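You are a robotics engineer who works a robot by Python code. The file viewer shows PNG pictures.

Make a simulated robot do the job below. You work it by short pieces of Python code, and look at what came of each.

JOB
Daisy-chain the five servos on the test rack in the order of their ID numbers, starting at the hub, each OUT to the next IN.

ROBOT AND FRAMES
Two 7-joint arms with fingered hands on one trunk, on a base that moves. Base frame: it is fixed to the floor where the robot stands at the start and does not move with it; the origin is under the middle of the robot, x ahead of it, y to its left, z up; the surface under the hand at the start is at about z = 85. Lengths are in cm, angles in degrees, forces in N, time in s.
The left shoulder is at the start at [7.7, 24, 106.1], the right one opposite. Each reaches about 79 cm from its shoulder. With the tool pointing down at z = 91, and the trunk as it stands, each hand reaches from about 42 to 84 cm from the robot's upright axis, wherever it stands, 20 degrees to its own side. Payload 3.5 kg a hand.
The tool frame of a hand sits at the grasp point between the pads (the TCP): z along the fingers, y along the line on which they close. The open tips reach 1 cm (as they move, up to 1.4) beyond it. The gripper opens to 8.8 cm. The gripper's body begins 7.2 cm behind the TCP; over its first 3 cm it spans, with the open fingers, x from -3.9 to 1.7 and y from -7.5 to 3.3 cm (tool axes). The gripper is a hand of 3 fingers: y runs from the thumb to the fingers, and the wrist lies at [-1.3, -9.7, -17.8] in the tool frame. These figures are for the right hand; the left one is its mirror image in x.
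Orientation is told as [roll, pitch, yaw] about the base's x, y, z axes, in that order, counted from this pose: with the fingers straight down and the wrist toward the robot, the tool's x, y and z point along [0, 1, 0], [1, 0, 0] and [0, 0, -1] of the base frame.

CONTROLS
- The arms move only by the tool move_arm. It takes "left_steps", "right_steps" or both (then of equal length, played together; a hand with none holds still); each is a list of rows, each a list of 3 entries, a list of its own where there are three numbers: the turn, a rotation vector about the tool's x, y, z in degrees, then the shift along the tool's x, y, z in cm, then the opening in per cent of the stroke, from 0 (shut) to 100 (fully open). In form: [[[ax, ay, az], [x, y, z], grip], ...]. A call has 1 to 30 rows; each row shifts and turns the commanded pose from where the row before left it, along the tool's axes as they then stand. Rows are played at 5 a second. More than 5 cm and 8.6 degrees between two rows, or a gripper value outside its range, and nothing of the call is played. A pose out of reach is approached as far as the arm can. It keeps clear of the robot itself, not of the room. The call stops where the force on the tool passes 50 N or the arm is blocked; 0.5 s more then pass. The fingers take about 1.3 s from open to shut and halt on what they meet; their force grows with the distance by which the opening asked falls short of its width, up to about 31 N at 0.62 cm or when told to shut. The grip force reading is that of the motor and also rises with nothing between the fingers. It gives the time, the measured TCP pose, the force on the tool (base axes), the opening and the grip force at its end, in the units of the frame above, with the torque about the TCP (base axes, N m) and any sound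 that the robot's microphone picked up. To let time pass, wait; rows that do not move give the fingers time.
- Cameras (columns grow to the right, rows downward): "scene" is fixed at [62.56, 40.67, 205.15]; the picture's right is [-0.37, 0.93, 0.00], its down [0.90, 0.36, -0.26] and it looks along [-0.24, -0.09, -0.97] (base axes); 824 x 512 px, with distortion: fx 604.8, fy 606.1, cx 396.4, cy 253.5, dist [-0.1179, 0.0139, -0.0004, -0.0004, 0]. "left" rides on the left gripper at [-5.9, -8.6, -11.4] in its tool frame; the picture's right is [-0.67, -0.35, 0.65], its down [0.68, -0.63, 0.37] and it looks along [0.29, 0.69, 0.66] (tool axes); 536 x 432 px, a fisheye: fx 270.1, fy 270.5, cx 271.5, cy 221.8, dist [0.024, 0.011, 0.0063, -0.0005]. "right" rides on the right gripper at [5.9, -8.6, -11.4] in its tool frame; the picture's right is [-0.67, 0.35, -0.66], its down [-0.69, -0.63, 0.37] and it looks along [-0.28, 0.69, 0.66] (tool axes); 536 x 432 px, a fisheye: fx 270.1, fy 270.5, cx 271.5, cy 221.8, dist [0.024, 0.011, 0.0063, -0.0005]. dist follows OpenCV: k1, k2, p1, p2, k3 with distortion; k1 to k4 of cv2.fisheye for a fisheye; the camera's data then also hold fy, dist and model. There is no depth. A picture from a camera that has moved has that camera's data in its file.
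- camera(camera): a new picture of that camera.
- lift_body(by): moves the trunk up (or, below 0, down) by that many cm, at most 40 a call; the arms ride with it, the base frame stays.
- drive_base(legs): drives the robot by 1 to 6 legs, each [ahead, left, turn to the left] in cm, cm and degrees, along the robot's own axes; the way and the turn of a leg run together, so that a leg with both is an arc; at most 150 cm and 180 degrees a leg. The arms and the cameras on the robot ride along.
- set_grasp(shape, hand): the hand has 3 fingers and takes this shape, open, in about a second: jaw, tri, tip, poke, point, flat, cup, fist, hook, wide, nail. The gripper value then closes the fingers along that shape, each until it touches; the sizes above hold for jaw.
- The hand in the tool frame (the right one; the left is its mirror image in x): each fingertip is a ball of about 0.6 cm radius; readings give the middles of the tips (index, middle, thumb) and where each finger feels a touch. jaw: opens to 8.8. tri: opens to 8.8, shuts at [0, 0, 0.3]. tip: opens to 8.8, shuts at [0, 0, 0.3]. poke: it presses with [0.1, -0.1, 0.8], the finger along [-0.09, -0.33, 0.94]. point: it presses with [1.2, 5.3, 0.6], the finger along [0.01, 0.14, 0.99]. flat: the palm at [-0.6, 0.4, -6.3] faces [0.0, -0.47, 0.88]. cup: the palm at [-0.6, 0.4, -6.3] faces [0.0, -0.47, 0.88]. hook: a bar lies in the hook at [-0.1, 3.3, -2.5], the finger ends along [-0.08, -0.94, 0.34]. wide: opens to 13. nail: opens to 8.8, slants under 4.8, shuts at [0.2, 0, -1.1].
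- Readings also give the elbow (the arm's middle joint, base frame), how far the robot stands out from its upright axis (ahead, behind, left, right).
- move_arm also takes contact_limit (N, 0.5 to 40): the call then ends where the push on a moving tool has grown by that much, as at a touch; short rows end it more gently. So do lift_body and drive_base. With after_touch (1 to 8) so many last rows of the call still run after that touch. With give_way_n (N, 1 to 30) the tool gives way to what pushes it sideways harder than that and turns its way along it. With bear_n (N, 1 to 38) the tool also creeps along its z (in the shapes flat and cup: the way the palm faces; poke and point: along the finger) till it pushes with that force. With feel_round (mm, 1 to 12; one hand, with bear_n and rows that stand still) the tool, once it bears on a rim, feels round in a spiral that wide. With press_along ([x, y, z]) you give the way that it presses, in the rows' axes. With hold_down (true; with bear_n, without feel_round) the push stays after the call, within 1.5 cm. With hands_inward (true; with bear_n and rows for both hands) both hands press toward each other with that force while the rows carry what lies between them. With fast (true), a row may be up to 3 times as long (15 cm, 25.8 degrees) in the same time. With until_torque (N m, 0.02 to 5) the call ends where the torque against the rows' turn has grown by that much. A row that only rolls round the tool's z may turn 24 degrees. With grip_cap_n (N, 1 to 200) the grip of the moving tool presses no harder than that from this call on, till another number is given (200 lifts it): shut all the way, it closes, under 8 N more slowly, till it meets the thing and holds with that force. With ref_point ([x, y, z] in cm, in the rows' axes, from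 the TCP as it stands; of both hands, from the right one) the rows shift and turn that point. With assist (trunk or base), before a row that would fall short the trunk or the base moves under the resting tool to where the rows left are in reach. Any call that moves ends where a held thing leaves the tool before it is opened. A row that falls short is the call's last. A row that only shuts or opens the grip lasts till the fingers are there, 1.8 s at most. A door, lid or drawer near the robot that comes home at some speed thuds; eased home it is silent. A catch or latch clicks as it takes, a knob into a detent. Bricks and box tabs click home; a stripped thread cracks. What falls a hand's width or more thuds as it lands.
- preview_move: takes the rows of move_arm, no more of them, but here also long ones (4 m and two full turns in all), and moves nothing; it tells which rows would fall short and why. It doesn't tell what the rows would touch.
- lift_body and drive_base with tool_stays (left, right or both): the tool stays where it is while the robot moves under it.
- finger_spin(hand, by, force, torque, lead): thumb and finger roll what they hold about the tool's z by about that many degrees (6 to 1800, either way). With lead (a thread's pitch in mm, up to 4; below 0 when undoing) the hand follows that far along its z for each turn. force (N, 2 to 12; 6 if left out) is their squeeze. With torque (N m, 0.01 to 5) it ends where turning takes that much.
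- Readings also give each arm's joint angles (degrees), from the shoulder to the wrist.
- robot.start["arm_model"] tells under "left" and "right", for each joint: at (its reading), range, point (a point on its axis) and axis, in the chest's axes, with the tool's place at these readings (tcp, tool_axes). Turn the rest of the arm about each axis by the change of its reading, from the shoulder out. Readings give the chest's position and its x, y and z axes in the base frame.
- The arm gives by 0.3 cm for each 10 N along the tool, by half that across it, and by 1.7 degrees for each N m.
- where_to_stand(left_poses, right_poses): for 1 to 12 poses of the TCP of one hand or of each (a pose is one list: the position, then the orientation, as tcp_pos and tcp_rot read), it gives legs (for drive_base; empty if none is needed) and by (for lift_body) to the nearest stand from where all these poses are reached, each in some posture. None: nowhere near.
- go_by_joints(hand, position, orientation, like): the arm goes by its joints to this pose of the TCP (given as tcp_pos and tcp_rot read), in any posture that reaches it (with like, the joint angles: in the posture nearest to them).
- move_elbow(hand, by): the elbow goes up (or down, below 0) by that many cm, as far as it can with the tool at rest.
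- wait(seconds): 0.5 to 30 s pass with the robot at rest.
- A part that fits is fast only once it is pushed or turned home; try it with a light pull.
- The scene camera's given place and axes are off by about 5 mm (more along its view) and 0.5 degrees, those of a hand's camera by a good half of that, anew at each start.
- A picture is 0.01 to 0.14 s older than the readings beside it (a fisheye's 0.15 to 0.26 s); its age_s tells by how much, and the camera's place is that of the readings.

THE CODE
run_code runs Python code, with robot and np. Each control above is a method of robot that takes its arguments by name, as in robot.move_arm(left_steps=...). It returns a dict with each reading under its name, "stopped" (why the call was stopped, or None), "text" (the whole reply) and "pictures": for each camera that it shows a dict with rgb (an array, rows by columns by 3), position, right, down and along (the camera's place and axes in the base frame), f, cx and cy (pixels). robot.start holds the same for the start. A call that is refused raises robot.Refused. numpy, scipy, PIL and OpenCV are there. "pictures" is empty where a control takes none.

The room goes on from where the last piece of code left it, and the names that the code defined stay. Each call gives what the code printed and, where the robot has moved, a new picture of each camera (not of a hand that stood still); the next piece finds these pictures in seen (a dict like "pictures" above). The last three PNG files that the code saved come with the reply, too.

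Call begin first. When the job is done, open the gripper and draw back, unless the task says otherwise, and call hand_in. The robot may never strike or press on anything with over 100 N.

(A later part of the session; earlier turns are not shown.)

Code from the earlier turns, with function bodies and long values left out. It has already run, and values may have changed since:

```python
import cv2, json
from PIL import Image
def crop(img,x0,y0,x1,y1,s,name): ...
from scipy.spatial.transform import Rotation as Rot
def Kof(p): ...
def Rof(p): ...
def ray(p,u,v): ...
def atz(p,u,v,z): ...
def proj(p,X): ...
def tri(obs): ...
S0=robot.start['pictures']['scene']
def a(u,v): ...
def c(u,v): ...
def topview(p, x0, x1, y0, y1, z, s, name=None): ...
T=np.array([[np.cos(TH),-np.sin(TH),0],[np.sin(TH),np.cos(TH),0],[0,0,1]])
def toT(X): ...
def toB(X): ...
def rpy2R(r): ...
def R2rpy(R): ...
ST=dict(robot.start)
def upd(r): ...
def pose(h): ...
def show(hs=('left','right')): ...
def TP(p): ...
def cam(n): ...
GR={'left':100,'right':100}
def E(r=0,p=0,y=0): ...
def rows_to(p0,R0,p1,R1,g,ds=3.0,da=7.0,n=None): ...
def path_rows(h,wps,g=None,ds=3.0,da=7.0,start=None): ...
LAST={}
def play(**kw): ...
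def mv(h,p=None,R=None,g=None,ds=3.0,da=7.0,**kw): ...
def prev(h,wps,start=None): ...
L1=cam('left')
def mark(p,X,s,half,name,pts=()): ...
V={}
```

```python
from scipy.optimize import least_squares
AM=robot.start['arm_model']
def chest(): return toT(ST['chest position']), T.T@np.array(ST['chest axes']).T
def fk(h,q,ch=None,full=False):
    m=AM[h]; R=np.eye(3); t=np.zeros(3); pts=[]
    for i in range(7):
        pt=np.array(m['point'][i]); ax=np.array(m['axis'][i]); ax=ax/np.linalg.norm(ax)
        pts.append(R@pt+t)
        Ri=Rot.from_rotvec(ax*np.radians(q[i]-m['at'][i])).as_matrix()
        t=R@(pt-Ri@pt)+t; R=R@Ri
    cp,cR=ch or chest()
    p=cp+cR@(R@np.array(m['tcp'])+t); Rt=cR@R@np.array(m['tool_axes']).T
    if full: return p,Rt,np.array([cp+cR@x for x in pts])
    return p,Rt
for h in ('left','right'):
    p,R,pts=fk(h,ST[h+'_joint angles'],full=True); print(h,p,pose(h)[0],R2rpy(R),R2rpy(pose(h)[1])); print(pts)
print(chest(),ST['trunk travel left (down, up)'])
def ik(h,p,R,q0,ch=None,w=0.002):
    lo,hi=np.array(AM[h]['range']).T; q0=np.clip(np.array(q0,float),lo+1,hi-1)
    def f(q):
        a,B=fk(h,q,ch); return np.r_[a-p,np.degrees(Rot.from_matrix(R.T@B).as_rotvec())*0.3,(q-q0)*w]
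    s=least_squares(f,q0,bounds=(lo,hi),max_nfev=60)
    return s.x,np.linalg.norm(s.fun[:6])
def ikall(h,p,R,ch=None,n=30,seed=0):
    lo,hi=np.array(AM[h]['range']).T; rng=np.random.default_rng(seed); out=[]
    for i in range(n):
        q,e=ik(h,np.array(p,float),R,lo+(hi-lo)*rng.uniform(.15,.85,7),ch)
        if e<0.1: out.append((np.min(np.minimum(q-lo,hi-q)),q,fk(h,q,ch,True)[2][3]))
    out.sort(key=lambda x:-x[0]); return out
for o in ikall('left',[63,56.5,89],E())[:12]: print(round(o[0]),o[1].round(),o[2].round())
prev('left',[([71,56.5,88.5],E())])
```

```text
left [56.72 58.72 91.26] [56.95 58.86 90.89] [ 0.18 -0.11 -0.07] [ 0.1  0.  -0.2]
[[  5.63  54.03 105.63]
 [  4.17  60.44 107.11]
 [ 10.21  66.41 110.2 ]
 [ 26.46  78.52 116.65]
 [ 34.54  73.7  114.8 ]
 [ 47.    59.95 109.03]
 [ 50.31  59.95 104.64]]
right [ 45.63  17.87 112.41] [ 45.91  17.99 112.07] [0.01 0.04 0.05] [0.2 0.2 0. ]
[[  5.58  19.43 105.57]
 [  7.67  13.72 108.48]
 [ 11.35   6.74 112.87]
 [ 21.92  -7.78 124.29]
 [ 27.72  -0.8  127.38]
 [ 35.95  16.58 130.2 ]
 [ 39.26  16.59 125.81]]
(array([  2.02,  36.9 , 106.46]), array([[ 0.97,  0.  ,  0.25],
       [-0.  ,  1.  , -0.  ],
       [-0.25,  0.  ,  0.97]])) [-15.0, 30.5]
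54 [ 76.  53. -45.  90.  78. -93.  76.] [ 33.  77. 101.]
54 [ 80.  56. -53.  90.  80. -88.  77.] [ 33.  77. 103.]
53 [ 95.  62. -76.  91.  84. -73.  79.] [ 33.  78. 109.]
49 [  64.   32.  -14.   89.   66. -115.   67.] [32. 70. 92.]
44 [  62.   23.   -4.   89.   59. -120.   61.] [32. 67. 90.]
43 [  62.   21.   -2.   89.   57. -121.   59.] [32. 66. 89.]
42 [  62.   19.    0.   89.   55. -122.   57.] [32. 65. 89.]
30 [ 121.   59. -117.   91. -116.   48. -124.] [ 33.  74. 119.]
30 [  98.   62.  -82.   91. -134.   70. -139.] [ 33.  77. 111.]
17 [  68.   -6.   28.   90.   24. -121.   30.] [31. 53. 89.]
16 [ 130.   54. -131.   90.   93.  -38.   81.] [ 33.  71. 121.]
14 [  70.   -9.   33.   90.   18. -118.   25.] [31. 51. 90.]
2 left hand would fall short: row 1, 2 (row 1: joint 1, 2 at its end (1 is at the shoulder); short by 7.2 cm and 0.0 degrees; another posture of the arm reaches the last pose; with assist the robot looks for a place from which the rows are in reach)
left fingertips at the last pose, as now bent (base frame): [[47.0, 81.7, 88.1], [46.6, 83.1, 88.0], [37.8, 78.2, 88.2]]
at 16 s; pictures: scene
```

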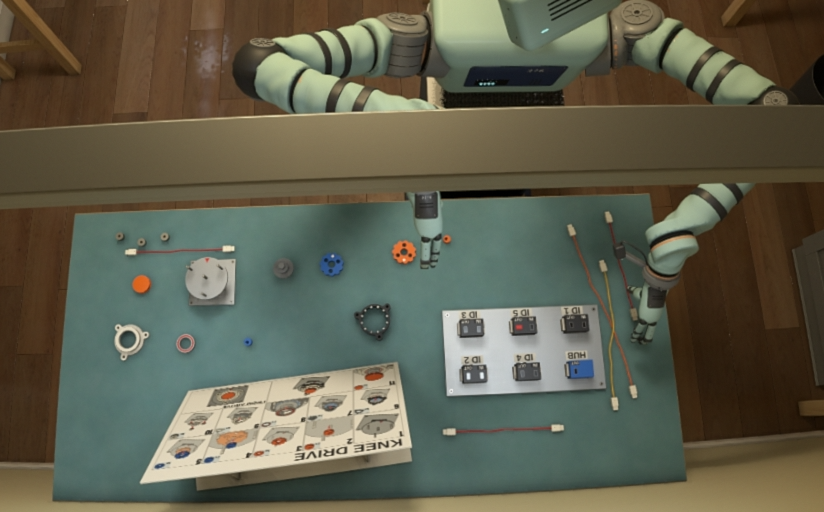

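```python
def mv(h,p=None,R=None,g=None,ds=3.0,da=7.0,chk=True,**kw):
    if g is not None: GR[h]=g
    p0,R0=pose(h)
    p=p0 if p is None else np.array(p,float); R=R0 if R is None else R
    rows=path_rows(h,[(p,R)],None,ds,da)
    for i in range(0,len(rows),30):
        r=play(**{h+'_steps':rows[i:i+30]},**kw)
        if r['stopped']: print('STOP',r['stopped']); break
    q,Q=pose(h); e=np.linalg.norm(q-p); ea=np.degrees(Rot.from_matrix(Q.T@R).magnitude())
    if chk and (e>0.6 or ea>2.5): 
        print(r['text'][:400]); raise RuntimeError(f'short {h} {q} vs {p} ang {ea:.1f} J {ST[h+"_joint angles"]}')
    return r
def gj(h,p,R,like=None):
    kw={} if like is None else {'like':[float(x) for x in like]}
    r=upd(robot.go_by_joints(hand=h,position=toB(p).tolist(),orientation=R2rpy(T@R).tolist(),**kw))
    if r['stopped']: print('STOP',r['stopped'])
    return r
mv('left',[52,62,112],E())
print(ST['left_joint angles'])
for o in ikall('left',[52,62,112],E())[:8]: print(round(o[0]),o[1].round(),o[2].round())
for o in ikall('right',[55,25,105],E(45,0,0))[:8]: print(round(o[0]),o[1].round(),o[2].round())
for o in ikall('left',[60,48,91],E(-45,0,0))[:8]: print(round(o[0]),o[1].round(),o[2].round())
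print()
for o in ikall('left',[60,48,91],E(45,0,0))[:8]: print(round(o[0]),o[1].round(),o[2].round())
```

```text
[-35.0, 136.8, 75.6, 94.1, 124.3, -85.7, 70.0]
41 [  99.   76.  -42.  103.  120. -119.   88.] [ 27.  82. 115.]
41 [ 102.   78.  -47.  103.  120. -115.   86.] [ 26.  83. 116.]
41 [ 108.   81.  -56.  103.  120. -109.   84.] [ 25.  83. 118.]
41 [ 111.   82.  -60.  103.  120. -106.   82.] [ 25.  83. 118.]
29 [  90.   68.  -26.  102.  123. -135.   96.] [ 30.  81. 111.]
18 [  87.   63.  -20.  102.  126. -146.  101.] [ 31.  80. 109.]
17 [  87.   63.  -19.  102.  126. -147.  102.] [ 31.  80. 109.]
15 [ 140.   84.  -99.  104. -110.   87. -157.] [ 21.  82. 124.]
36 [  65.   37.   -2.  108.   95. -110.   97.] [32.  1. 94.]
36 [ 68.  56. -19. 108.  97. -85.  95.] [ 30.  -6. 100.]
36 [ 71.  60. -24. 108.  98. -79.  94.] [ 30.  -7. 102.]
36 [  71.   61.  -25.  108. -127.   79. -131.] [ 29.  -7. 102.]
36 [ 71.  61. -25. 108.  98. -79.  94.] [ 29.  -7. 102.]
35 [  75.   67.  -34.  109. -119.   70. -126.] [ 29.  -9. 105.]
35 [ 76.  67. -34. 109.  99. -69.  93.] [ 29.  -9. 105.]
35 [ 76.  68. -35. 109.  99. -69.  93.] [ 28.  -9. 105.]
47 [ 52.  25.  -1.  97.  77. -92.  70.] [28. 69. 86.]
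47 [ 52.  26.  -3.  97.  77. -90.  71.] [28. 70. 86.]
47 [ 52.  29.  -5.  97.  78. -88.  72.] [28. 71. 87.]
47 [ 57.  47. -24.  97.  82. -67.  76.] [29. 77. 93.]
46 [ 63.  56. -38.  98.  84. -55.  77.] [29. 80. 97.]
46 [ 69.  61. -48.  98.  85. -47.  79.] [ 29.  81. 100.]
46 [ 69.  61. -48.  98.  85. -47.  79.] [ 29.  81. 101.]
46 [ 72.  63. -53.  98.  85. -43.  79.] [ 29.  81. 102.]

23 [ 70.   2. -21.  79.  94. 141. 128.] [32. 54. 90.]
23 [ 130.   24. -124.   80.  105.  -93.   95.] [ 35.  56. 120.]
20 [ 132.   23. -127.   80.  106.  -90.   94.] [ 35.  55. 120.]
18 [  68.   -5.  -11.   79.    5. -132.   44.] [31. 51. 89.]
17 [ 134.   22. -130.   80. -123.   87. -138.] [ 35.  54. 121.]
16 [  68.   -7.   -9.   79.    1. -130.   41.] [30. 50. 89.]
16 [ 68.  -7.  -9.  79.  88. 129. 127.] [30. 50. 89.]
14 [  74.   10.  -32.   79.   45. -150.   73.] [34. 57. 93.]
at 19 s; pictures: scene, left
```

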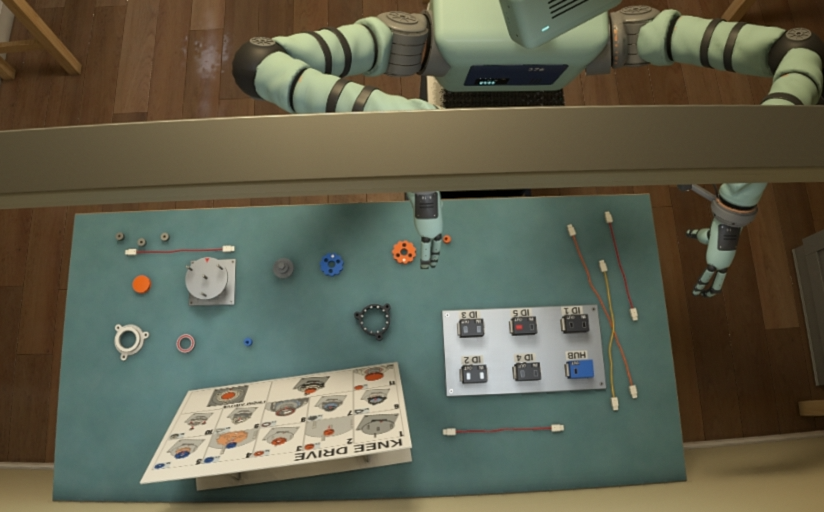

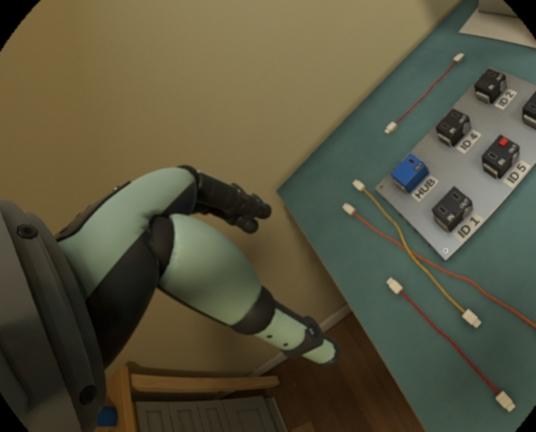

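```python
r=upd(robot.lift_body(by=12)); show(); print(chest(),ST['trunk travel left (down, up)'])
o=ikall('left',[52,62,115],E())
for x in o[:6]: print(round(x[0]),x[1].round(),x[2].round())
r=gj('left',[52,62,115],E(),like=[95,70,-55,100,105,-100,80]); show(); print(r['text'][:200])
upd(robot.set_grasp(shape='tip',hand='left')); upd(robot.set_grasp(shape='tip',hand='right'))
print(ST['left_fingertips'],ST['right_fingertips'])
```

```text
left [ 52.07  61.96 123.64] [0.2 0.1 0.5] F [-0.62 -0.17 -0.2 ] open 8.78 g 0.1 J [-45.4, 146.5, 68.6, 83.3, 125.8, -75.0, 60.4]
right [ 45.87  17.91 124.06] [0.1 0.1 0. ] F [-0.25 -0.33  0.4 ] open 8.76 g 0.1 J [118.0, 75.3, -79.2, 108.8, -119.7, 96.7, -148.4]
stopped None base [-2.88 36.83] 23.5 clock 20.5
(array([ -2.77,  36.83, 119.39]), array([[ 1.  ,  0.  ,  0.09],
       [-0.  ,  1.  ,  0.  ],
       [-0.09, -0.  ,  1.  ]])) [-27.0, 18.5]
42 [  70.   63.  -32.  102.  100. -113.   82.] [ 25.  81. 119.]
42 [  72.   65.  -36.  102.  101. -110.   81.] [ 24.  82. 120.]
42 [  73.   66.  -38.  102.  101. -108.   81.] [ 24.  82. 121.]
41 [ 84.  73. -55. 103. 102. -95.  78.] [ 23.  83. 126.]
41 [ 87.  74. -60. 103. 102. -92.  78.] [ 22.  83. 127.]
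29 [ 124.   76. -110.  103. -109.   64. -143.] [ 20.  80. 136.]
left [ 51.92  61.93 115.01] [-0.1  0.1 -0. ] F [-0.45  0.96  0.4 ] open 8.78 g 0.2 J [87.2, 74.6, -60.9, 103.8, 101.5, -91.0, 78.5]
right [ 45.89  17.94 123.99] [-0.1  0.  -0. ] F [ 0.02 -0.45 -0.3 ] open 8.76 g 0.0 J [116.7, 75.2, -78.8, 109.4, -120.3, 96.3, -147.7]
stopped None base [-2.88 36.83] 23.5 clock 24.1
clock: 24.1
left_tcp_pos: [22.78, 77.54, 115.01]
left_tcp_rot: [-0.1, 0.1, 23.6]
left_force: [-0.8, 0.7, 0.4]
left_moment: [0.03, -0.01, 0.02]
left_opening: 8.78
left_gripper_force: 0.2
left_shape: ja
[[-0.05, 4.87, 0.24], [0.78, -0.3, -3.94], [-0.05, -5.03, 0.09]] [[0.12, 5.0, 0.19], [-0.71, -0.18, -3.9], [-0.01, -4.99, 0.07]]
at 26 s; pictures: scene, right, left
```

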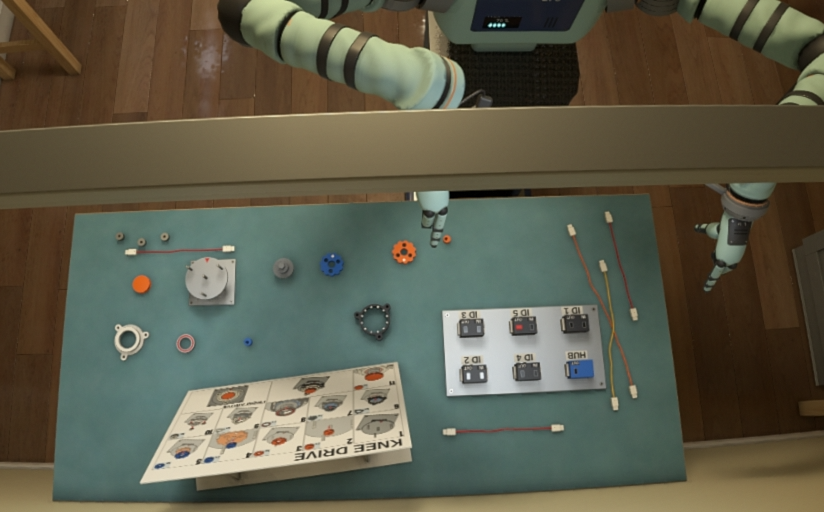

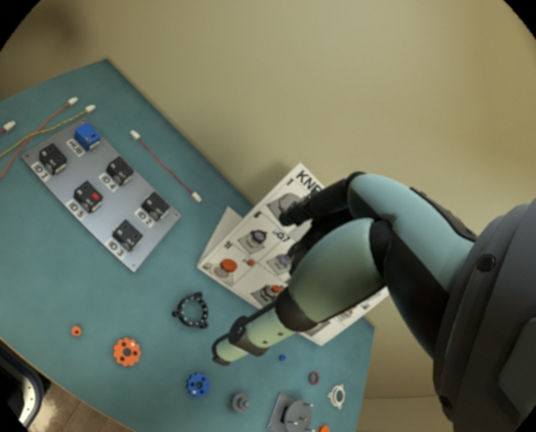

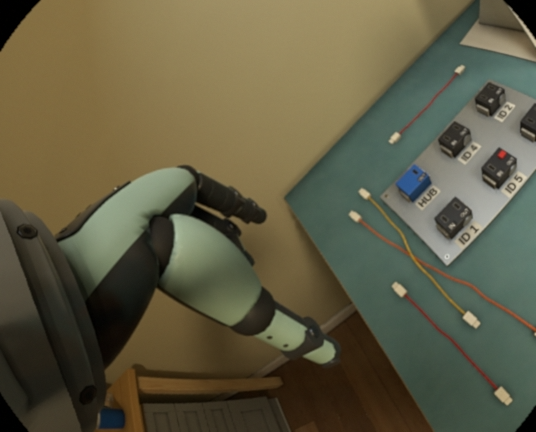

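```python
def shot(h):
    p=cam(h); p['tool']=pose(h) if h!='scene' else None; p['hand']=h; p['tips']=ST.get(h+'_fingertips'); return p
CV=[]
mv('left',[60,56,100],E(),g=25)
CV.append(shot('left'))
for p,R in [([63,56,93],E()),([71,55,93],E()),([66,47,95],E(-45,0,0)),([58,47,95],E(-45,0,0)),([58,36,95],E(-45,0,0)),([66,36,95],E(-20,0,0)),([66,33,95],E(0,15,0)),([62,42,97],E(15,15,-30))]:
    mv('left',p,R); CV.append(shot('left')); print(ST['left_joint angles'],toT(ST['left_elbow']))
print(ST['left_fingertips'],ST['left_opening'])
def sheet(ps,name,cols=3):
    ims=[p['rgb'] if isinstance(p,dict) else p for p in ps]
    while len(ims)%cols: ims.append(np.zeros_like(ims[0]))
    Image.fromarray(np.vstack([np.hstack(ims[i:i+cols]) for i in range(0,len(ims),cols)])).save(name)
sheet(CV,'a.png')
```

```text
[72.6, 44.3, -66.9, 70.9, 71.0, -66.7, 68.2] [ 29.47  73.25 114.92]
[81.7, 15.4, -38.5, 12.2, 60.7, -55.0, 27.1] [ 32.49  58.35 115.74]
[57.7, 24.6, -22.0, 53.0, 82.2, -55.7, 38.6] [ 28.07  67.48 106.04]
[43.3, 33.3, -25.5, 83.4, 75.0, -58.1, 58.9] [ 22.4   73.28 101.87]
[49.7, 20.7, -31.5, 79.7, 60.0, -58.6, 70.9] [ 25.29  66.43 101.32]
[72.8, 11.4, -37.2, 43.0, 57.2, -63.5, 60.6] [ 31.32  58.12 110.71]
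clock: 38.0
left_tcp_pos: [46.47, 58.52, 94.84]
left_tcp_rot: [-12.7, 5.8, 23.0]
left_force: [0.1, -0.1, 0.9]
left_moment: [-0.03, -0.03, -0.01]
left_opening: 1.96
left_gripper_force: 0.1
left_shape: tip
left_fingertips: [[-0.02, 1.54, 0.45], [0.68, -0.27, -3.97], [0.0, -1.76, 0.13]]
left_joint angles: [85.7, 1.6, -33.1, 16.3, 58.7, -63.9, 49.0]
left_elbow: [8.09, 59.23, 115.98]
left hand out of r
Traceback (most recent call last):
  File "code10", line 8, in <module>
    mv('left',p,R); CV.append(shot('left')); print(ST['left_joint angles'],toT(ST['left_elbow']))
    ~~^^^^^^^^^^^^
  File "code8", line 12, in mv
    print(r['text'][:400]); raise RuntimeError(f'short {h} {q} vs {p} ang {ea:.1f} J {ST[h+"_joint angles"]}')
                            ^^^^^^^^^^^^^^^^^^^^^^^^^^^^^^^^^^^^^^^^^^^^^^^^^^^^^^^^^^^^^^^^^^^^^^^^^^^^^^^^^^
RuntimeError: short left [66.01 35.02 94.84] vs [66. 33. 95.] ang 15.6 J [85.7, 1.6, -33.1, 16.3, 58.7, -63.9, 49.0]
at 38 s; pictures: scene, left
```

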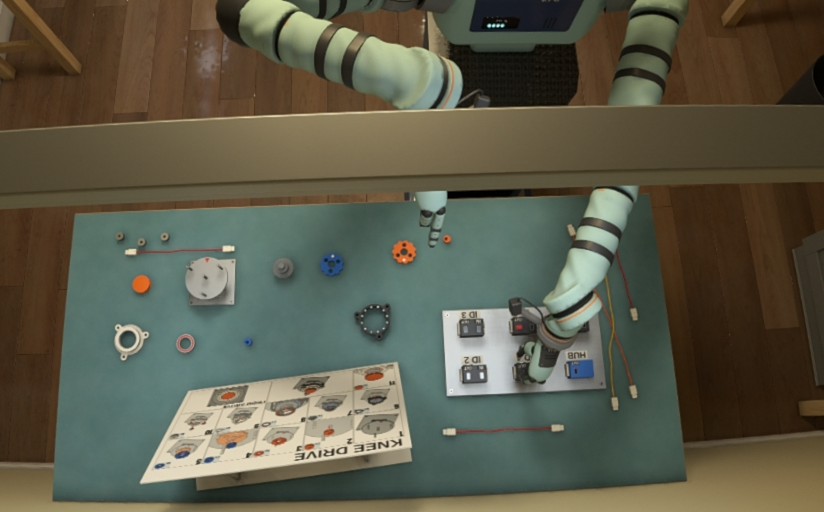

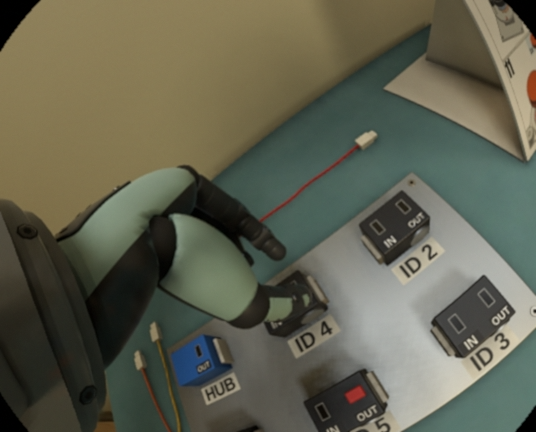

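```python
CV.append(shot('left'))
mv('left',[55,50,102],E(-20,0,0))
sheet(CV,'a.png')
r=upd(robot.drive_base(legs=[[9,0,0]],contact_limit=10)); print(r['text'][-500:]); show()
```

```text
Traceback (most recent call last):
  File "code11", line 4, in <module>
    sheet(CV,'a.png')
    ^^^^^
NameError: name 'sheet' is not defined
at 40 s; pictures: scene, left
```

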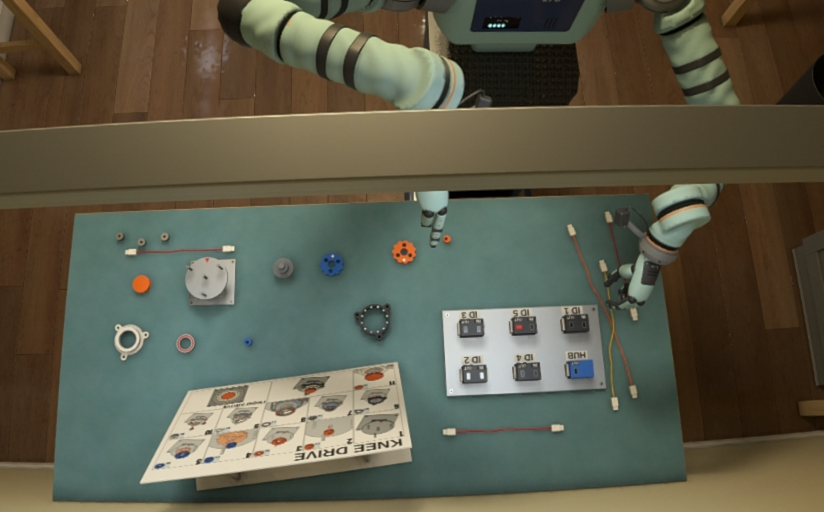

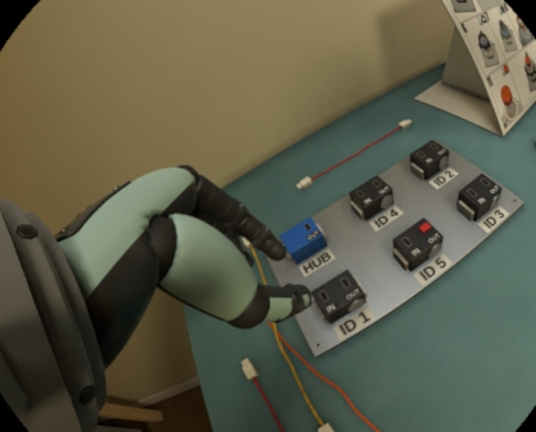

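```python
def sheet(ps,name,cols=3):
    ims=[p['rgb'] if isinstance(p,dict) else p for p in ps]
    while len(ims)%cols: ims.append(np.zeros_like(ims[0]))
    Image.fromarray(np.vstack([np.hstack(ims[i:i+cols]) for i in range(0,len(ims),cols)])).save(name)
sheet(CV,'a.png')
mv('left',[40,70,102],E(0,0,0))
prev('left',[([22,72,100],E(0,0,-20)),([22,72,85],E(0,0,-20))])
```

```text
5 left hand would fall short: row 3, 4 (row 3: joint 4 at its end (1 is at the shoulder); short by 5.6 cm and 6.0 degrees; another posture of the arm reaches the last pose; with assist the robot looks for a place from which the rows are in reach)
left fingertips at the last pose, as now bent (base frame): [[-7.0, 74.8, 84.4], [-8.9, 75.4, 88.7], [-10.4, 74.6, 84.6]]
at 43 s; pictures: scene, left, a.png
```

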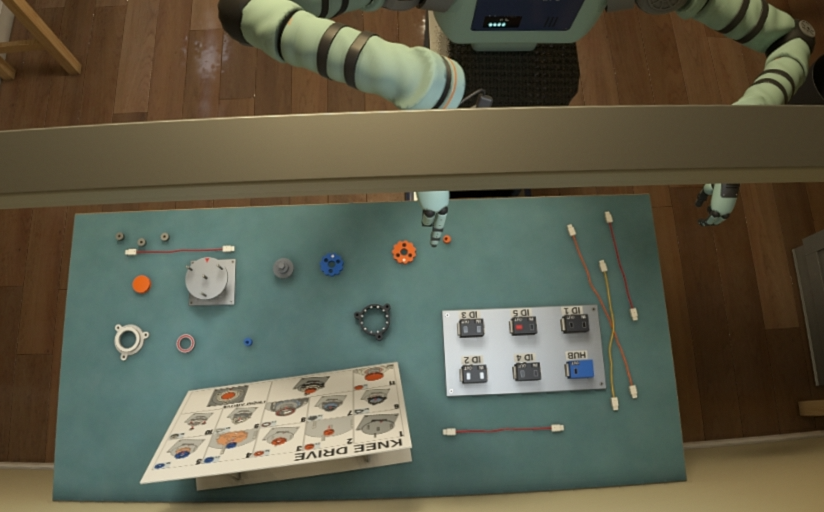

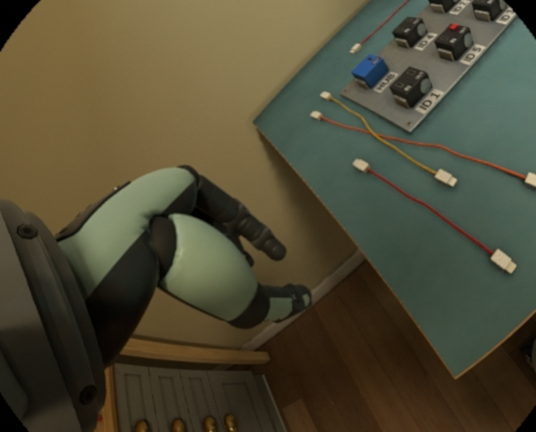

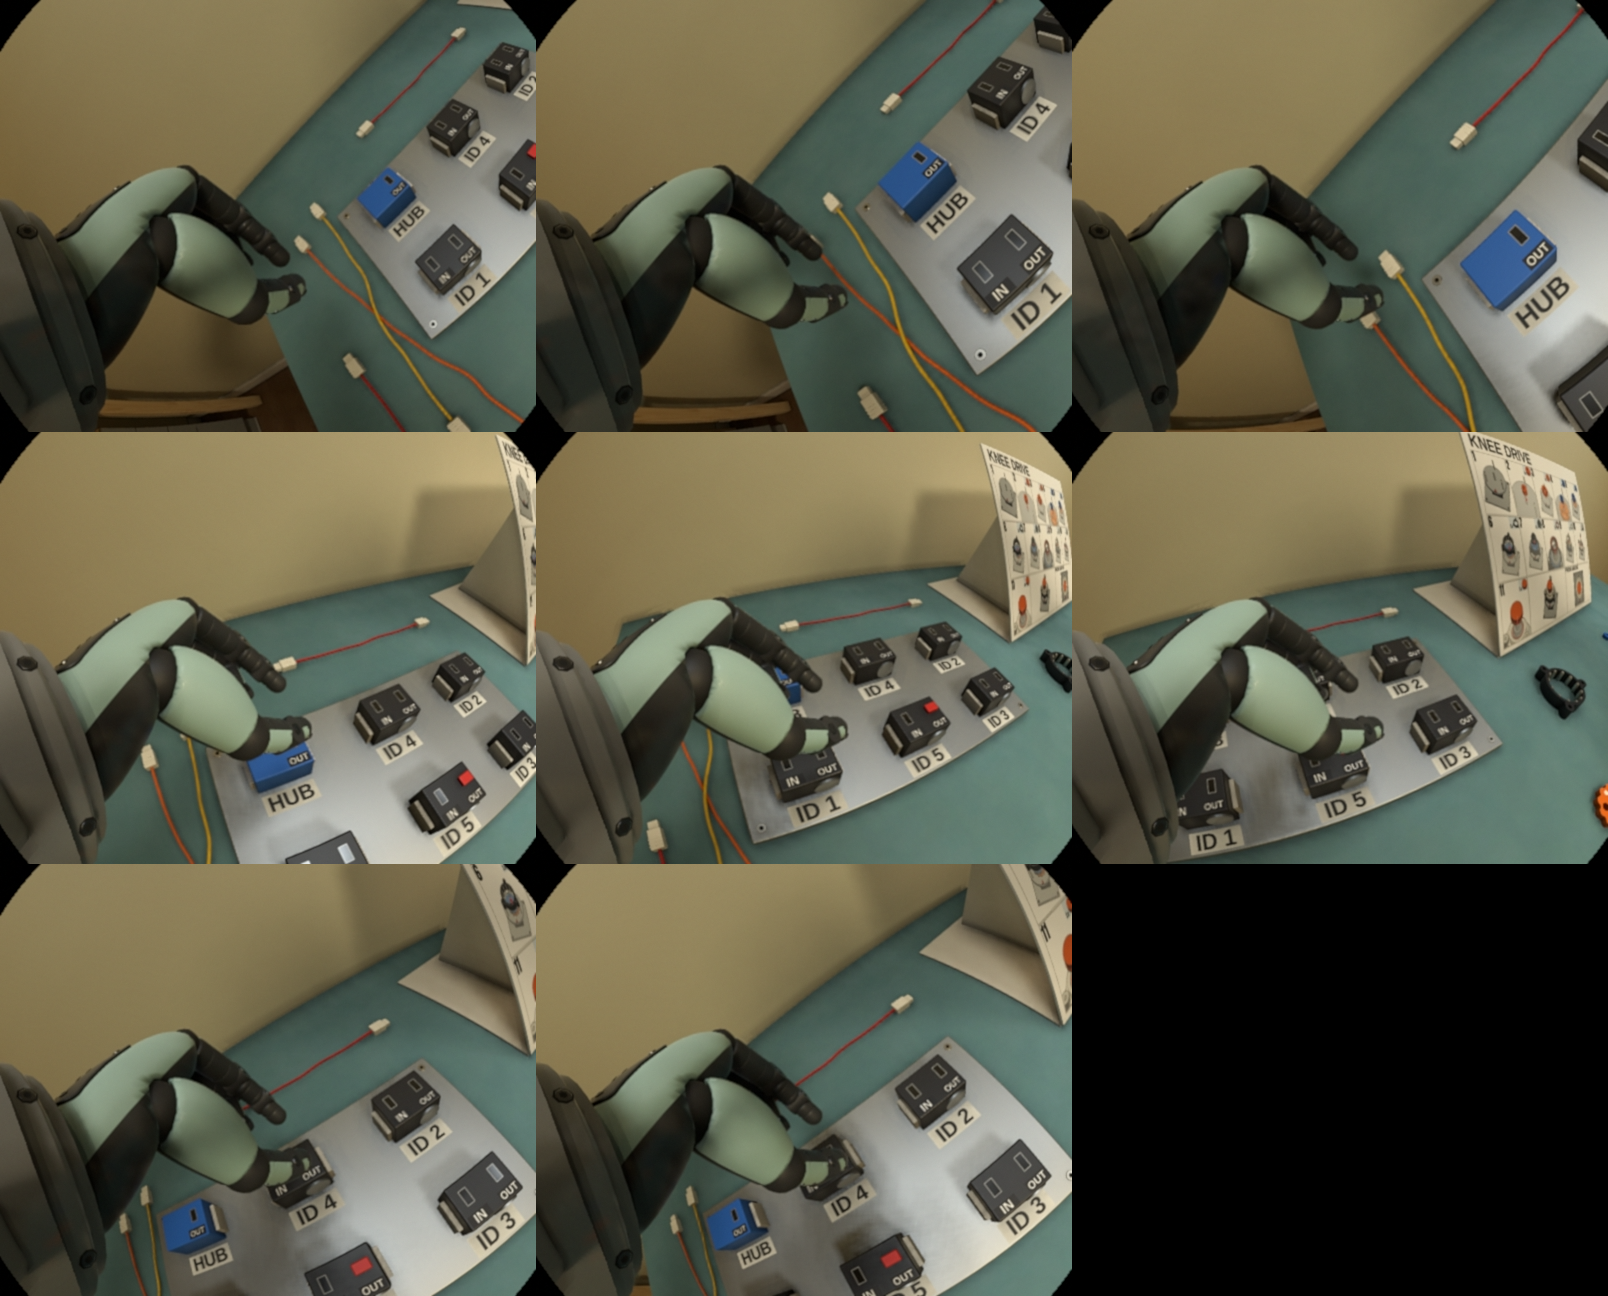

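```python
SC=TP(S0); Ln=LAST['left']
print('bench leg',atz(Ln,268,358,0),atz(SC,801,409,0),'cab',atz(SC,795,250,5),atz(Ln,265,378,5))
print('base front',atz(SC,470,196,20),atz(SC,470,196,30))
print('card bl',tri([(SC,397,362),(CV[4],1011-536,641-432),(CV[5],1500-1072,656-432)]))
print('card tl',tri([(SC,411,447),(CV[4],981-536,443-432),(CV[3],497,436-432)]))
print('card foot',tri([(SC,411,461),(CV[4],929-536,584-432),(CV[5],1415-1072,591-432)]))
prev('left',[([36,82,100],E(0,0,-10)),([36,82,80],E(0,0,-10))])
```

```text
Traceback (most recent call last):
  File "code13", line 2, in <module>
    SC=TP(S0); Ln=LAST['left']
                  ~~~~^^^^^^^^
KeyError: 'left'
at 43 s; pictures: none, as the robot has not moved
```

```python
SC=TP(S0); Ln=TP(seen['left'])
print('bench leg',atz(Ln,268,358,0),atz(SC,801,409,0),'cab',atz(SC,795,250,5),atz(Ln,265,378,5))
print('base front',atz(SC,470,196,20),atz(SC,470,196,30))
print('card bl',tri([(SC,397,362),(CV[4],1011-536,641-432),(CV[5],1500-1072,656-432)]))
print('card tl',tri([(SC,411,447),(CV[4],981-536,443-432),(CV[3],497,436-432)]))
print('card foot',tri([(SC,411,461),(CV[4],929-536,584-432),(CV[5],1415-1072,591-432)]))
prev('left',[([36,82,100],E(0,0,-10)),([36,82,80],E(0,0,-10))])
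```

```text
bench leg [ 78.82 153.03   0.  ] [ 80.6 153.7   0. ] cab [ 24.58 158.58   5.  ] [ 68.31 155.8    5.  ]
base front [ 6.3  38.54 20.  ] [ 9.94 37.12 30.  ]
card bl (array([63.71, 12.49, 86.45]), [array([-1. , -1.9]), array([-1.4, -0.8]), array([-1. , -0.3])])
card tl (array([ 78.47,  14.09, 113.31]), [array([-0.8, -1.7]), array([-0. , -7.4]), array([-2.4,  8.1])])
card foot (array([82.4 , 14.25, 86.04]), [array([-2.3, -2.2]), array([-1.1, -0.1]), array([-2.1, -0.9])])
5 every row is in reach
left fingertips at the last pose, as now bent (base frame): [[1.8, 89.9, 79.5], [-0.2, 90.1, 83.7], [-1.5, 89.0, 79.6]]
at 43 s; pictures: scene
```

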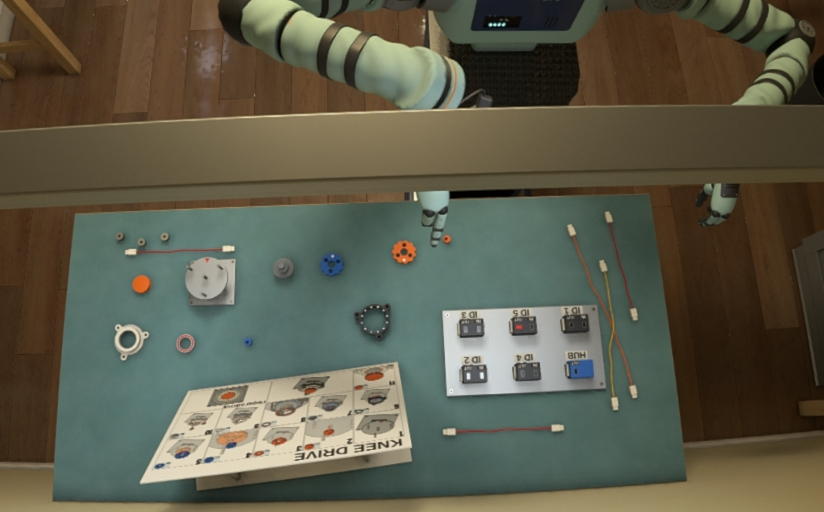

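```python
mv('left',[36,86,100],E(0,0,-10))
mv('left',[36,86,78],E(0,0,-35)); show(['left'])
U1=cam('left'); crop(U1['rgb'],0,0,536,432,2,'a.png')
mv('left',[36,86,100],E(0,0,-10))
```

```text
left [36.19 86.18 78.09] [  0.4  -0.2 -35.3] F [ 0.13  0.05 -0.1 ] open 1.96 g 0.0 J [0.2, 44.3, 15.1, 81.0, 97.5, -79.7, -36.2]
stopped None base [-2.88 36.83] 23.5 clock 47.4
at 49 s; pictures: scene, left, a.png
```

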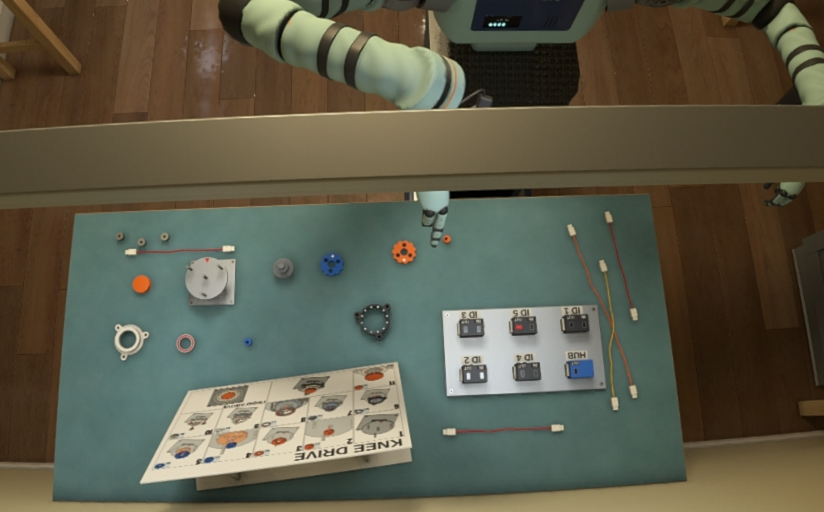

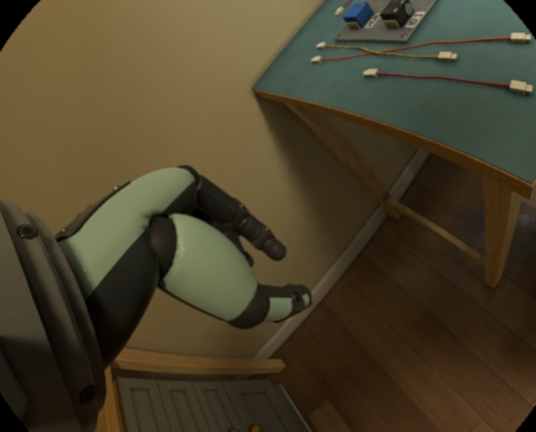

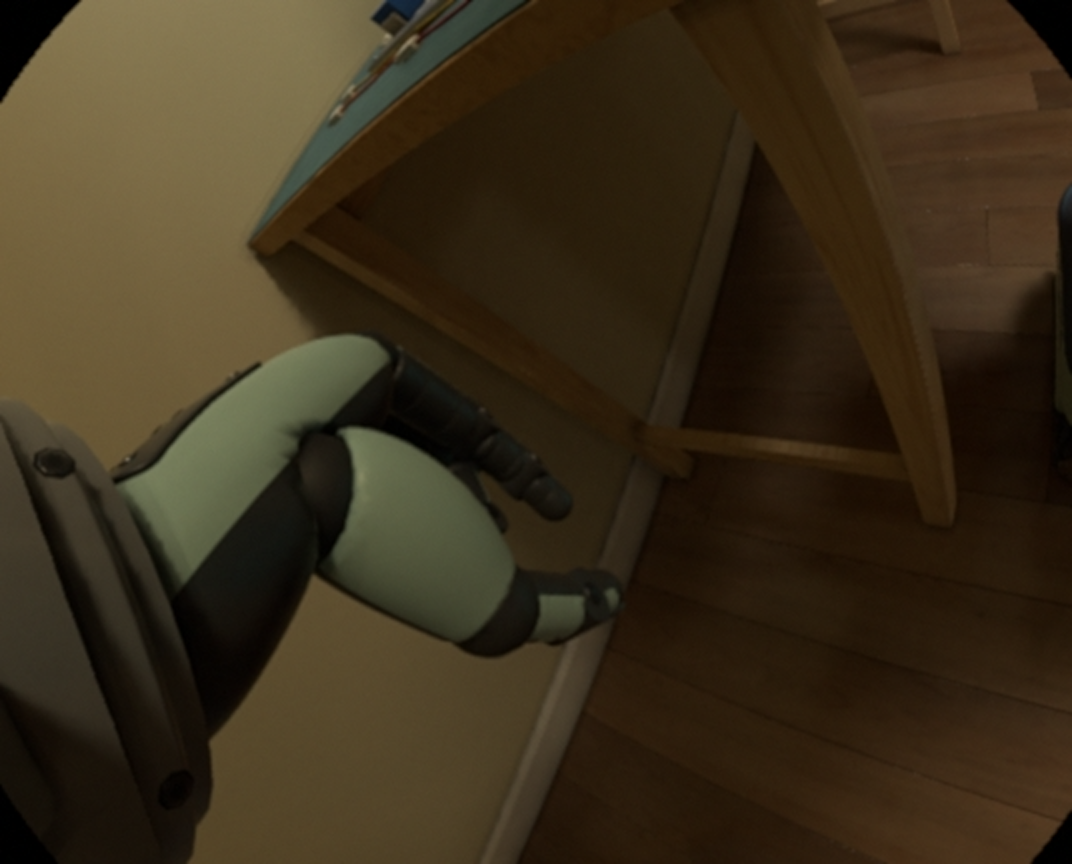

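```python
print('leg',atz(U1,469,262,0),'base',atz(U1,529,205,5),atz(U1,530,110,10),atz(U1,530,110,20),atz(U1,529,205,15))
mv('left',[45,66,105],E())
r=upd(robot.drive_base(legs=[[9,0,0]],contact_limit=10)); print(r['text'][-400:]); show()
```

```text
leg [34.15 65.36  0.  ] base [17.75 46.69  5.  ] [16.93 15.16 10.  ] [18.02 24.1  20.  ] [18.67 51.37 15.  ]
0.64, -0.26, -3.98], [-0.01, -4.99, 0.07]]
right_joint angles: [116.7, 75.3, -78.8, 109.5, -120.3, 96.3, -147.7]
right_elbow: [29.35, 5.37, 136.34]
trunk travel left (down, up): [-27.6, 17.9]
robot x, y, heading: [-8.81, 36.16, 23.7]
stands out: [54.5, 24.5, 57.5, 50.4]
chest position: [-9.1, 36.38, 120.02]
chest axes: [[0.9126, 0.399, -0.0897], [-0.4006, 0.9162, -0.0004], [0.0821, 0.0363, 0.996]]
left [ 54.31  66.42 105.05] [0.  0.4 0.2] F [-0.49 -0.11 -0.1 ] open 1.96 g 0.2 J [40.8, 69.6, -19.7, 120.9, 89.8, -103.2, 79.7]
right [ 54.96  17.95 124.08] [-0.2  0.   0. ] F [-0.17 -0.14  0.  ] open 8.79 g 0.0 J [116.7, 75.3, -78.8, 109.5, -120.3, 96.3, -147.7]
stopped None base [ 6.4  36.66] 23.7 clock 53.9
at 54 s; pictures: scene, right, left
```

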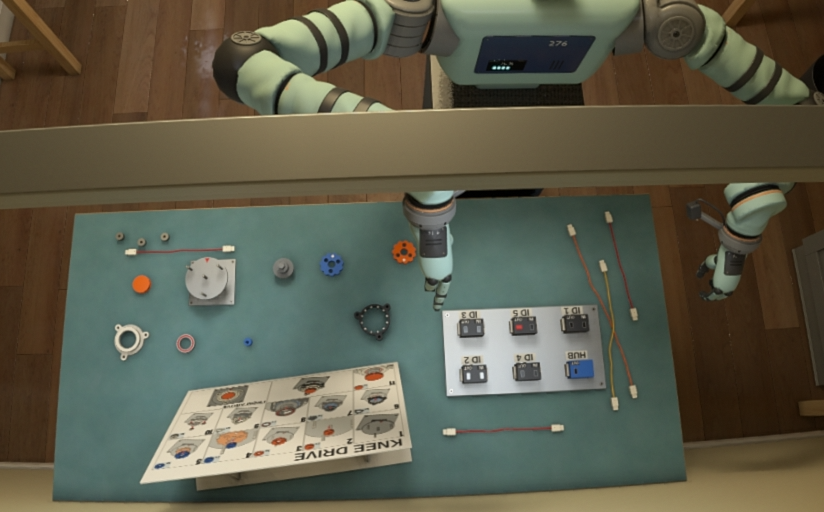

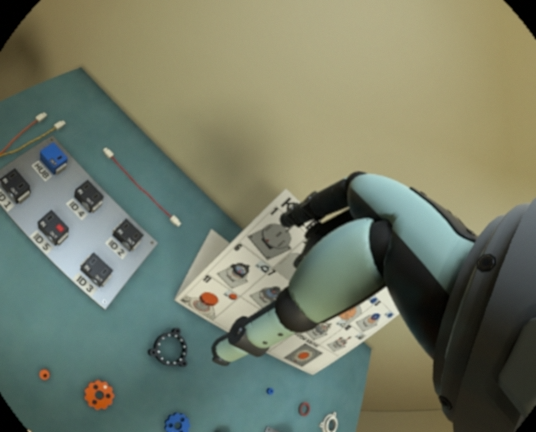

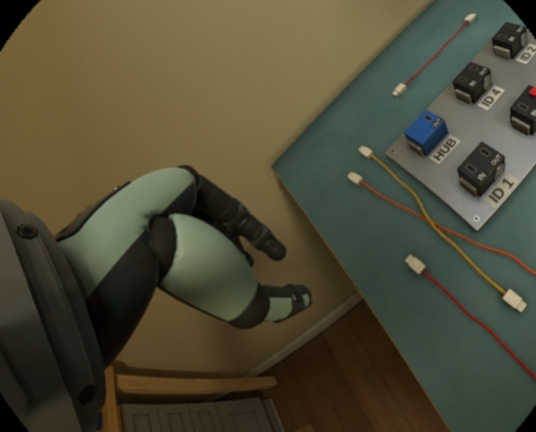

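```python
mv('right',[52,22,105],E(),g=25)
CV.append(shot('right'))
for p,R in [([62,21,94],E()),([70,24,94],E()),([66,33,95],E(35,0,0)),([58,36,95],E(45,0,0)),([66,42,95],E(20,0,0)),([64,36,96],E(-15,10,25))]:
    mv('right',p,R); CV.append(shot('right')); print(ST['right_joint angles'],toT(ST['right_elbow']))
mv('right',[52,20,106],E(20,0,0))
for p,R in [([66,48,97],E(0,10,-20)),([66,44,96],E(20,10,-20)),([68,40,96],E(-20,0,20))]:
    mv('left',p,R); CV.append(shot('left')); print(ST['left_joint angles'],toT(ST['left_elbow']))
mv('left',[58,60,103],E())
sheet(CV[8:],'a.png',4)
```

```text
[84.2, 55.3, -89.1, 101.1, -149.5, 68.4, -118.1] [ 37.31  -3.   121.49]
[86.3, 42.0, -87.8, 75.6, -138.7, 62.7, -130.1] [ 40.43   3.32 120.17]
[70.4, 44.4, -70.4, 87.1, -137.9, 42.5, -108.7] [ 37.79  -0.23 113.6 ]
[58.7, 46.2, -64.2, 105.1, -157.0, 45.4, -91.7] [ 34.85  -2.52 109.39]
[82.8, 27.5, -77.8, 76.6, -146.5, 60.8, -110.5] [ 41.46  10.09 116.48]
[97.1, 26.9, -92.9, 74.8, -131.6, 73.6, -153.9] [ 42.02  12.51 123.15]
[64.9, 32.1, -38.9, 78.6, 80.1, -99.3, 55.0] [ 38.64  69.66 109.42]
[71.1, 23.7, -50.0, 75.5, 68.2, -106.6, 59.9] [ 40.22  64.16 110.4 ]
[60.3, 20.4, -39.1, 81.9, 50.5, -96.0, 106.7] [ 37.88  64.52 104.95]
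at 76 s; pictures: scene, right, left
```

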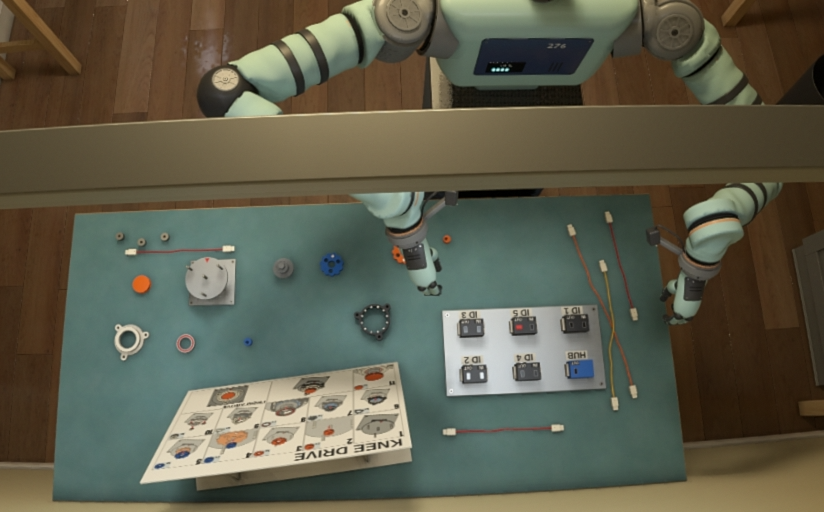

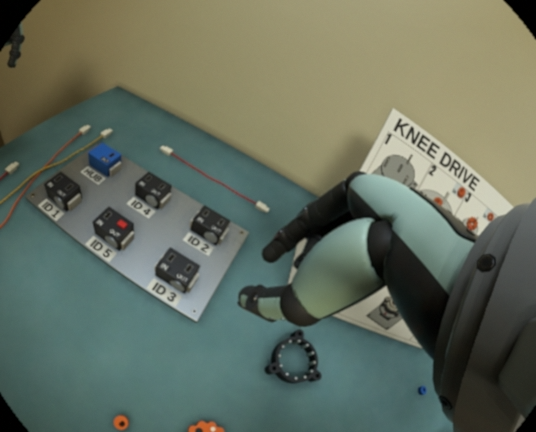

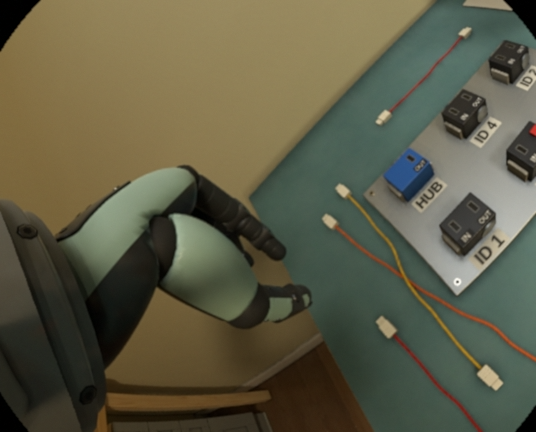

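```python
SOC={'oh':(67.3,46.8),'i1':(58.5,49.3),'o1':(58.5,46.8),'i2':(67.4,28.6),'o2':(67.4,26.0),'i3':(58.5,28.6),'o3':(58.5,26.0),'i4':(67.4,39),'o4':(67.4,36.4),'i5':(58.5,39)}
def patch(p,c,z,h,s): return topview(p,c[0]-h,c[0]+h,c[1]-h,c[1]+h,z,s)
ims=[patch(CV[i],c,88.7,4,50) for i,c in [(1,(58.5,48)),(2,(67.3,48)),(7,(67.3,27.3)),(7,(58.5,27.3)),(9,(58.5,27.3)),(10,(67.3,27.3)),(11,(67.3,37.7)),(13,(58.5,48)),(15,(67.3,37.7))]]
for im in ims: cv2.drawMarker(im,(200,200),(255,0,255),cv2.MARKER_CROSS,12)
sheet(ims,'a.png')
```

```text
at 76 s; pictures: a.png
```

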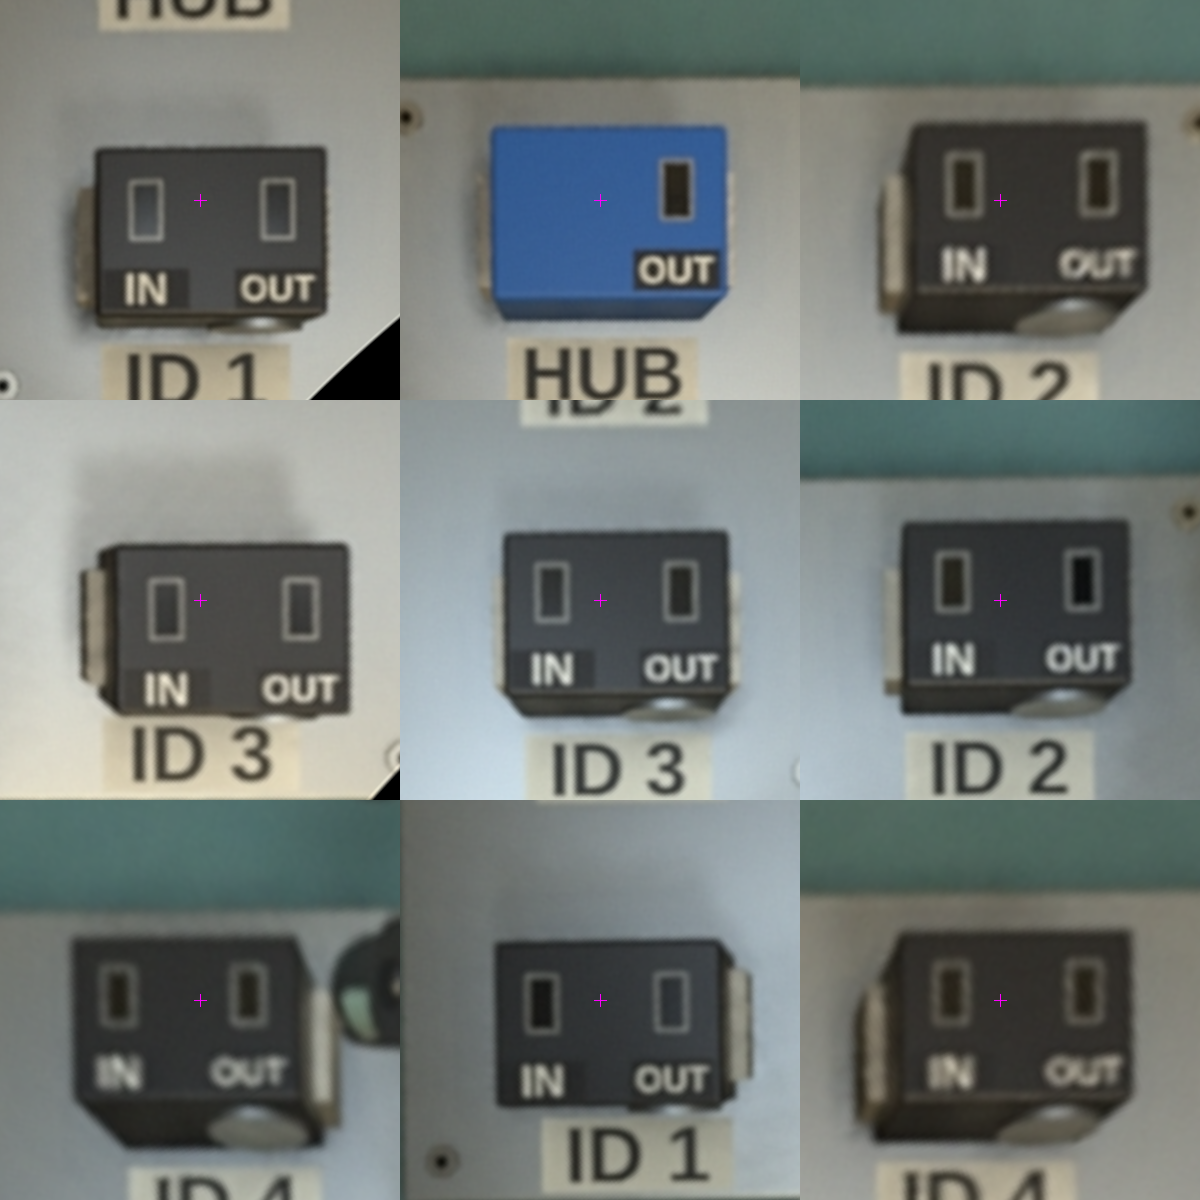

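```python
CAL={'left':np.zeros(6),'right':np.zeros(6)}
def fix(p,c=None):
    if p.get('hand') not in ('left','right') or p.get('fixed'): return p
    c=CAL[p['hand']] if c is None else c
    Rc=Rof(p).T; 
    Rn=Rc@Rot.from_rotvec(np.radians(c[3:])).as_matrix()
    q=dict(p); q['position']=p['position']+Rc@c[:3]; q['right'],q['down'],q['along']=Rn.T; q['fixed']=True
    return q
SS=40
def gray(im): return cv2.cvtColor(im,cv2.COLOR_RGB2GRAY).astype(np.float32)
def frameT():
    H,W=int(1.7*SS),int(1.15*SS); k=8
    t=np.zeros((H*k,W*k),np.float32); yy,xx=np.mgrid[:H*k,:W*k]; y=abs((yy+.5)/k-H/2)/SS; x=abs((xx+.5)/k-W/2)/SS
    t[(y<.65)&(x<.37)]=1; t[(y<.53)&(x<.25)]=-.2
    return cv2.GaussianBlur(cv2.resize(t,(W,H),interpolation=cv2.INTER_AREA),(0,0),2.0)
FT=frameT()
def match(p,X,tm,sr=0.8):
    H,W=tm.shape; m=int(sr*SS); hh=(H+2*m)/SS/2; hw=(W+2*m)/SS/2
    cs=proj(p,[[X[0]+a*H/SS/2,X[1]+b*W/SS/2,X[2]] for a in(-1,1) for b in(-1,1)])
    if cs.min()<4 or cs[:,0].max()>p['rgb'].shape[1]-4 or cs[:,1].max()>p['rgb'].shape[0]-4: return None
    im=gray(topview(p,X[0]-hh-1e-6,X[0]+hh,X[1]-hw-1e-6,X[1]+hw,X[2],SS))
    r=cv2.matchTemplate(im,tm,cv2.TM_CCOEFF_NORMED); i,j=np.unravel_index(r.argmax(),r.shape)
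    if not(0<i<r.shape[0]-1 and 0<j<r.shape[1]-1): return None
    di=(r[i-1,j]-r[i+1,j])/2/(r[i-1,j]-2*r[i,j]+r[i+1,j]); dj=(r[i,j-1]-r[i,j+1])/2/(r[i,j-1]-2*r[i,j]+r[i,j+1])
    Y=np.array([X[0]-(i+di-m)/SS,X[1]-(j+dj-m)/SS,X[2]])
    return r[i,j],Y,proj(p,Y)[0]
FE={k:np.array([u+.1,v-.2,88.7]) for k,(u,v) in SOC.items()}
TM={k:FT for k in FE}
def mkT(p,X,hu,hv): return gray(topview(p,X[0]-hu,X[0]+hu,X[1]-hv,X[1]+hv,X[2],SS))
for k,i,X in [('L1',1,(54.6,48,85.6)),('LH',2,(63.5,48,85.6)),('L2',10,(63.7,27.2,85.6)),('L3',9,(54.9,27.2,85.6)),('L4',12,(63.6,37.6,85.6)),('L5',12,(54.8,37.6,85.6))]:
    print(k,atz(CV[i],*proj(CV[i],[X[0],X[1],85.6])[0],85.6))
sheet([topview(CV[i],52,73,20,56,85.6,20) for i in (1,9,12,15)],'a.png',2)
```

```text
L1 [54.6 48.  85.6]
LH [63.5 48.  85.6]
L2 [63.7 27.2 85.6]
L3 [54.9 27.2 85.6]
L4 [63.6 37.6 85.6]
L5 [54.8 37.6 85.6]
at 76 s; pictures: a.png
```

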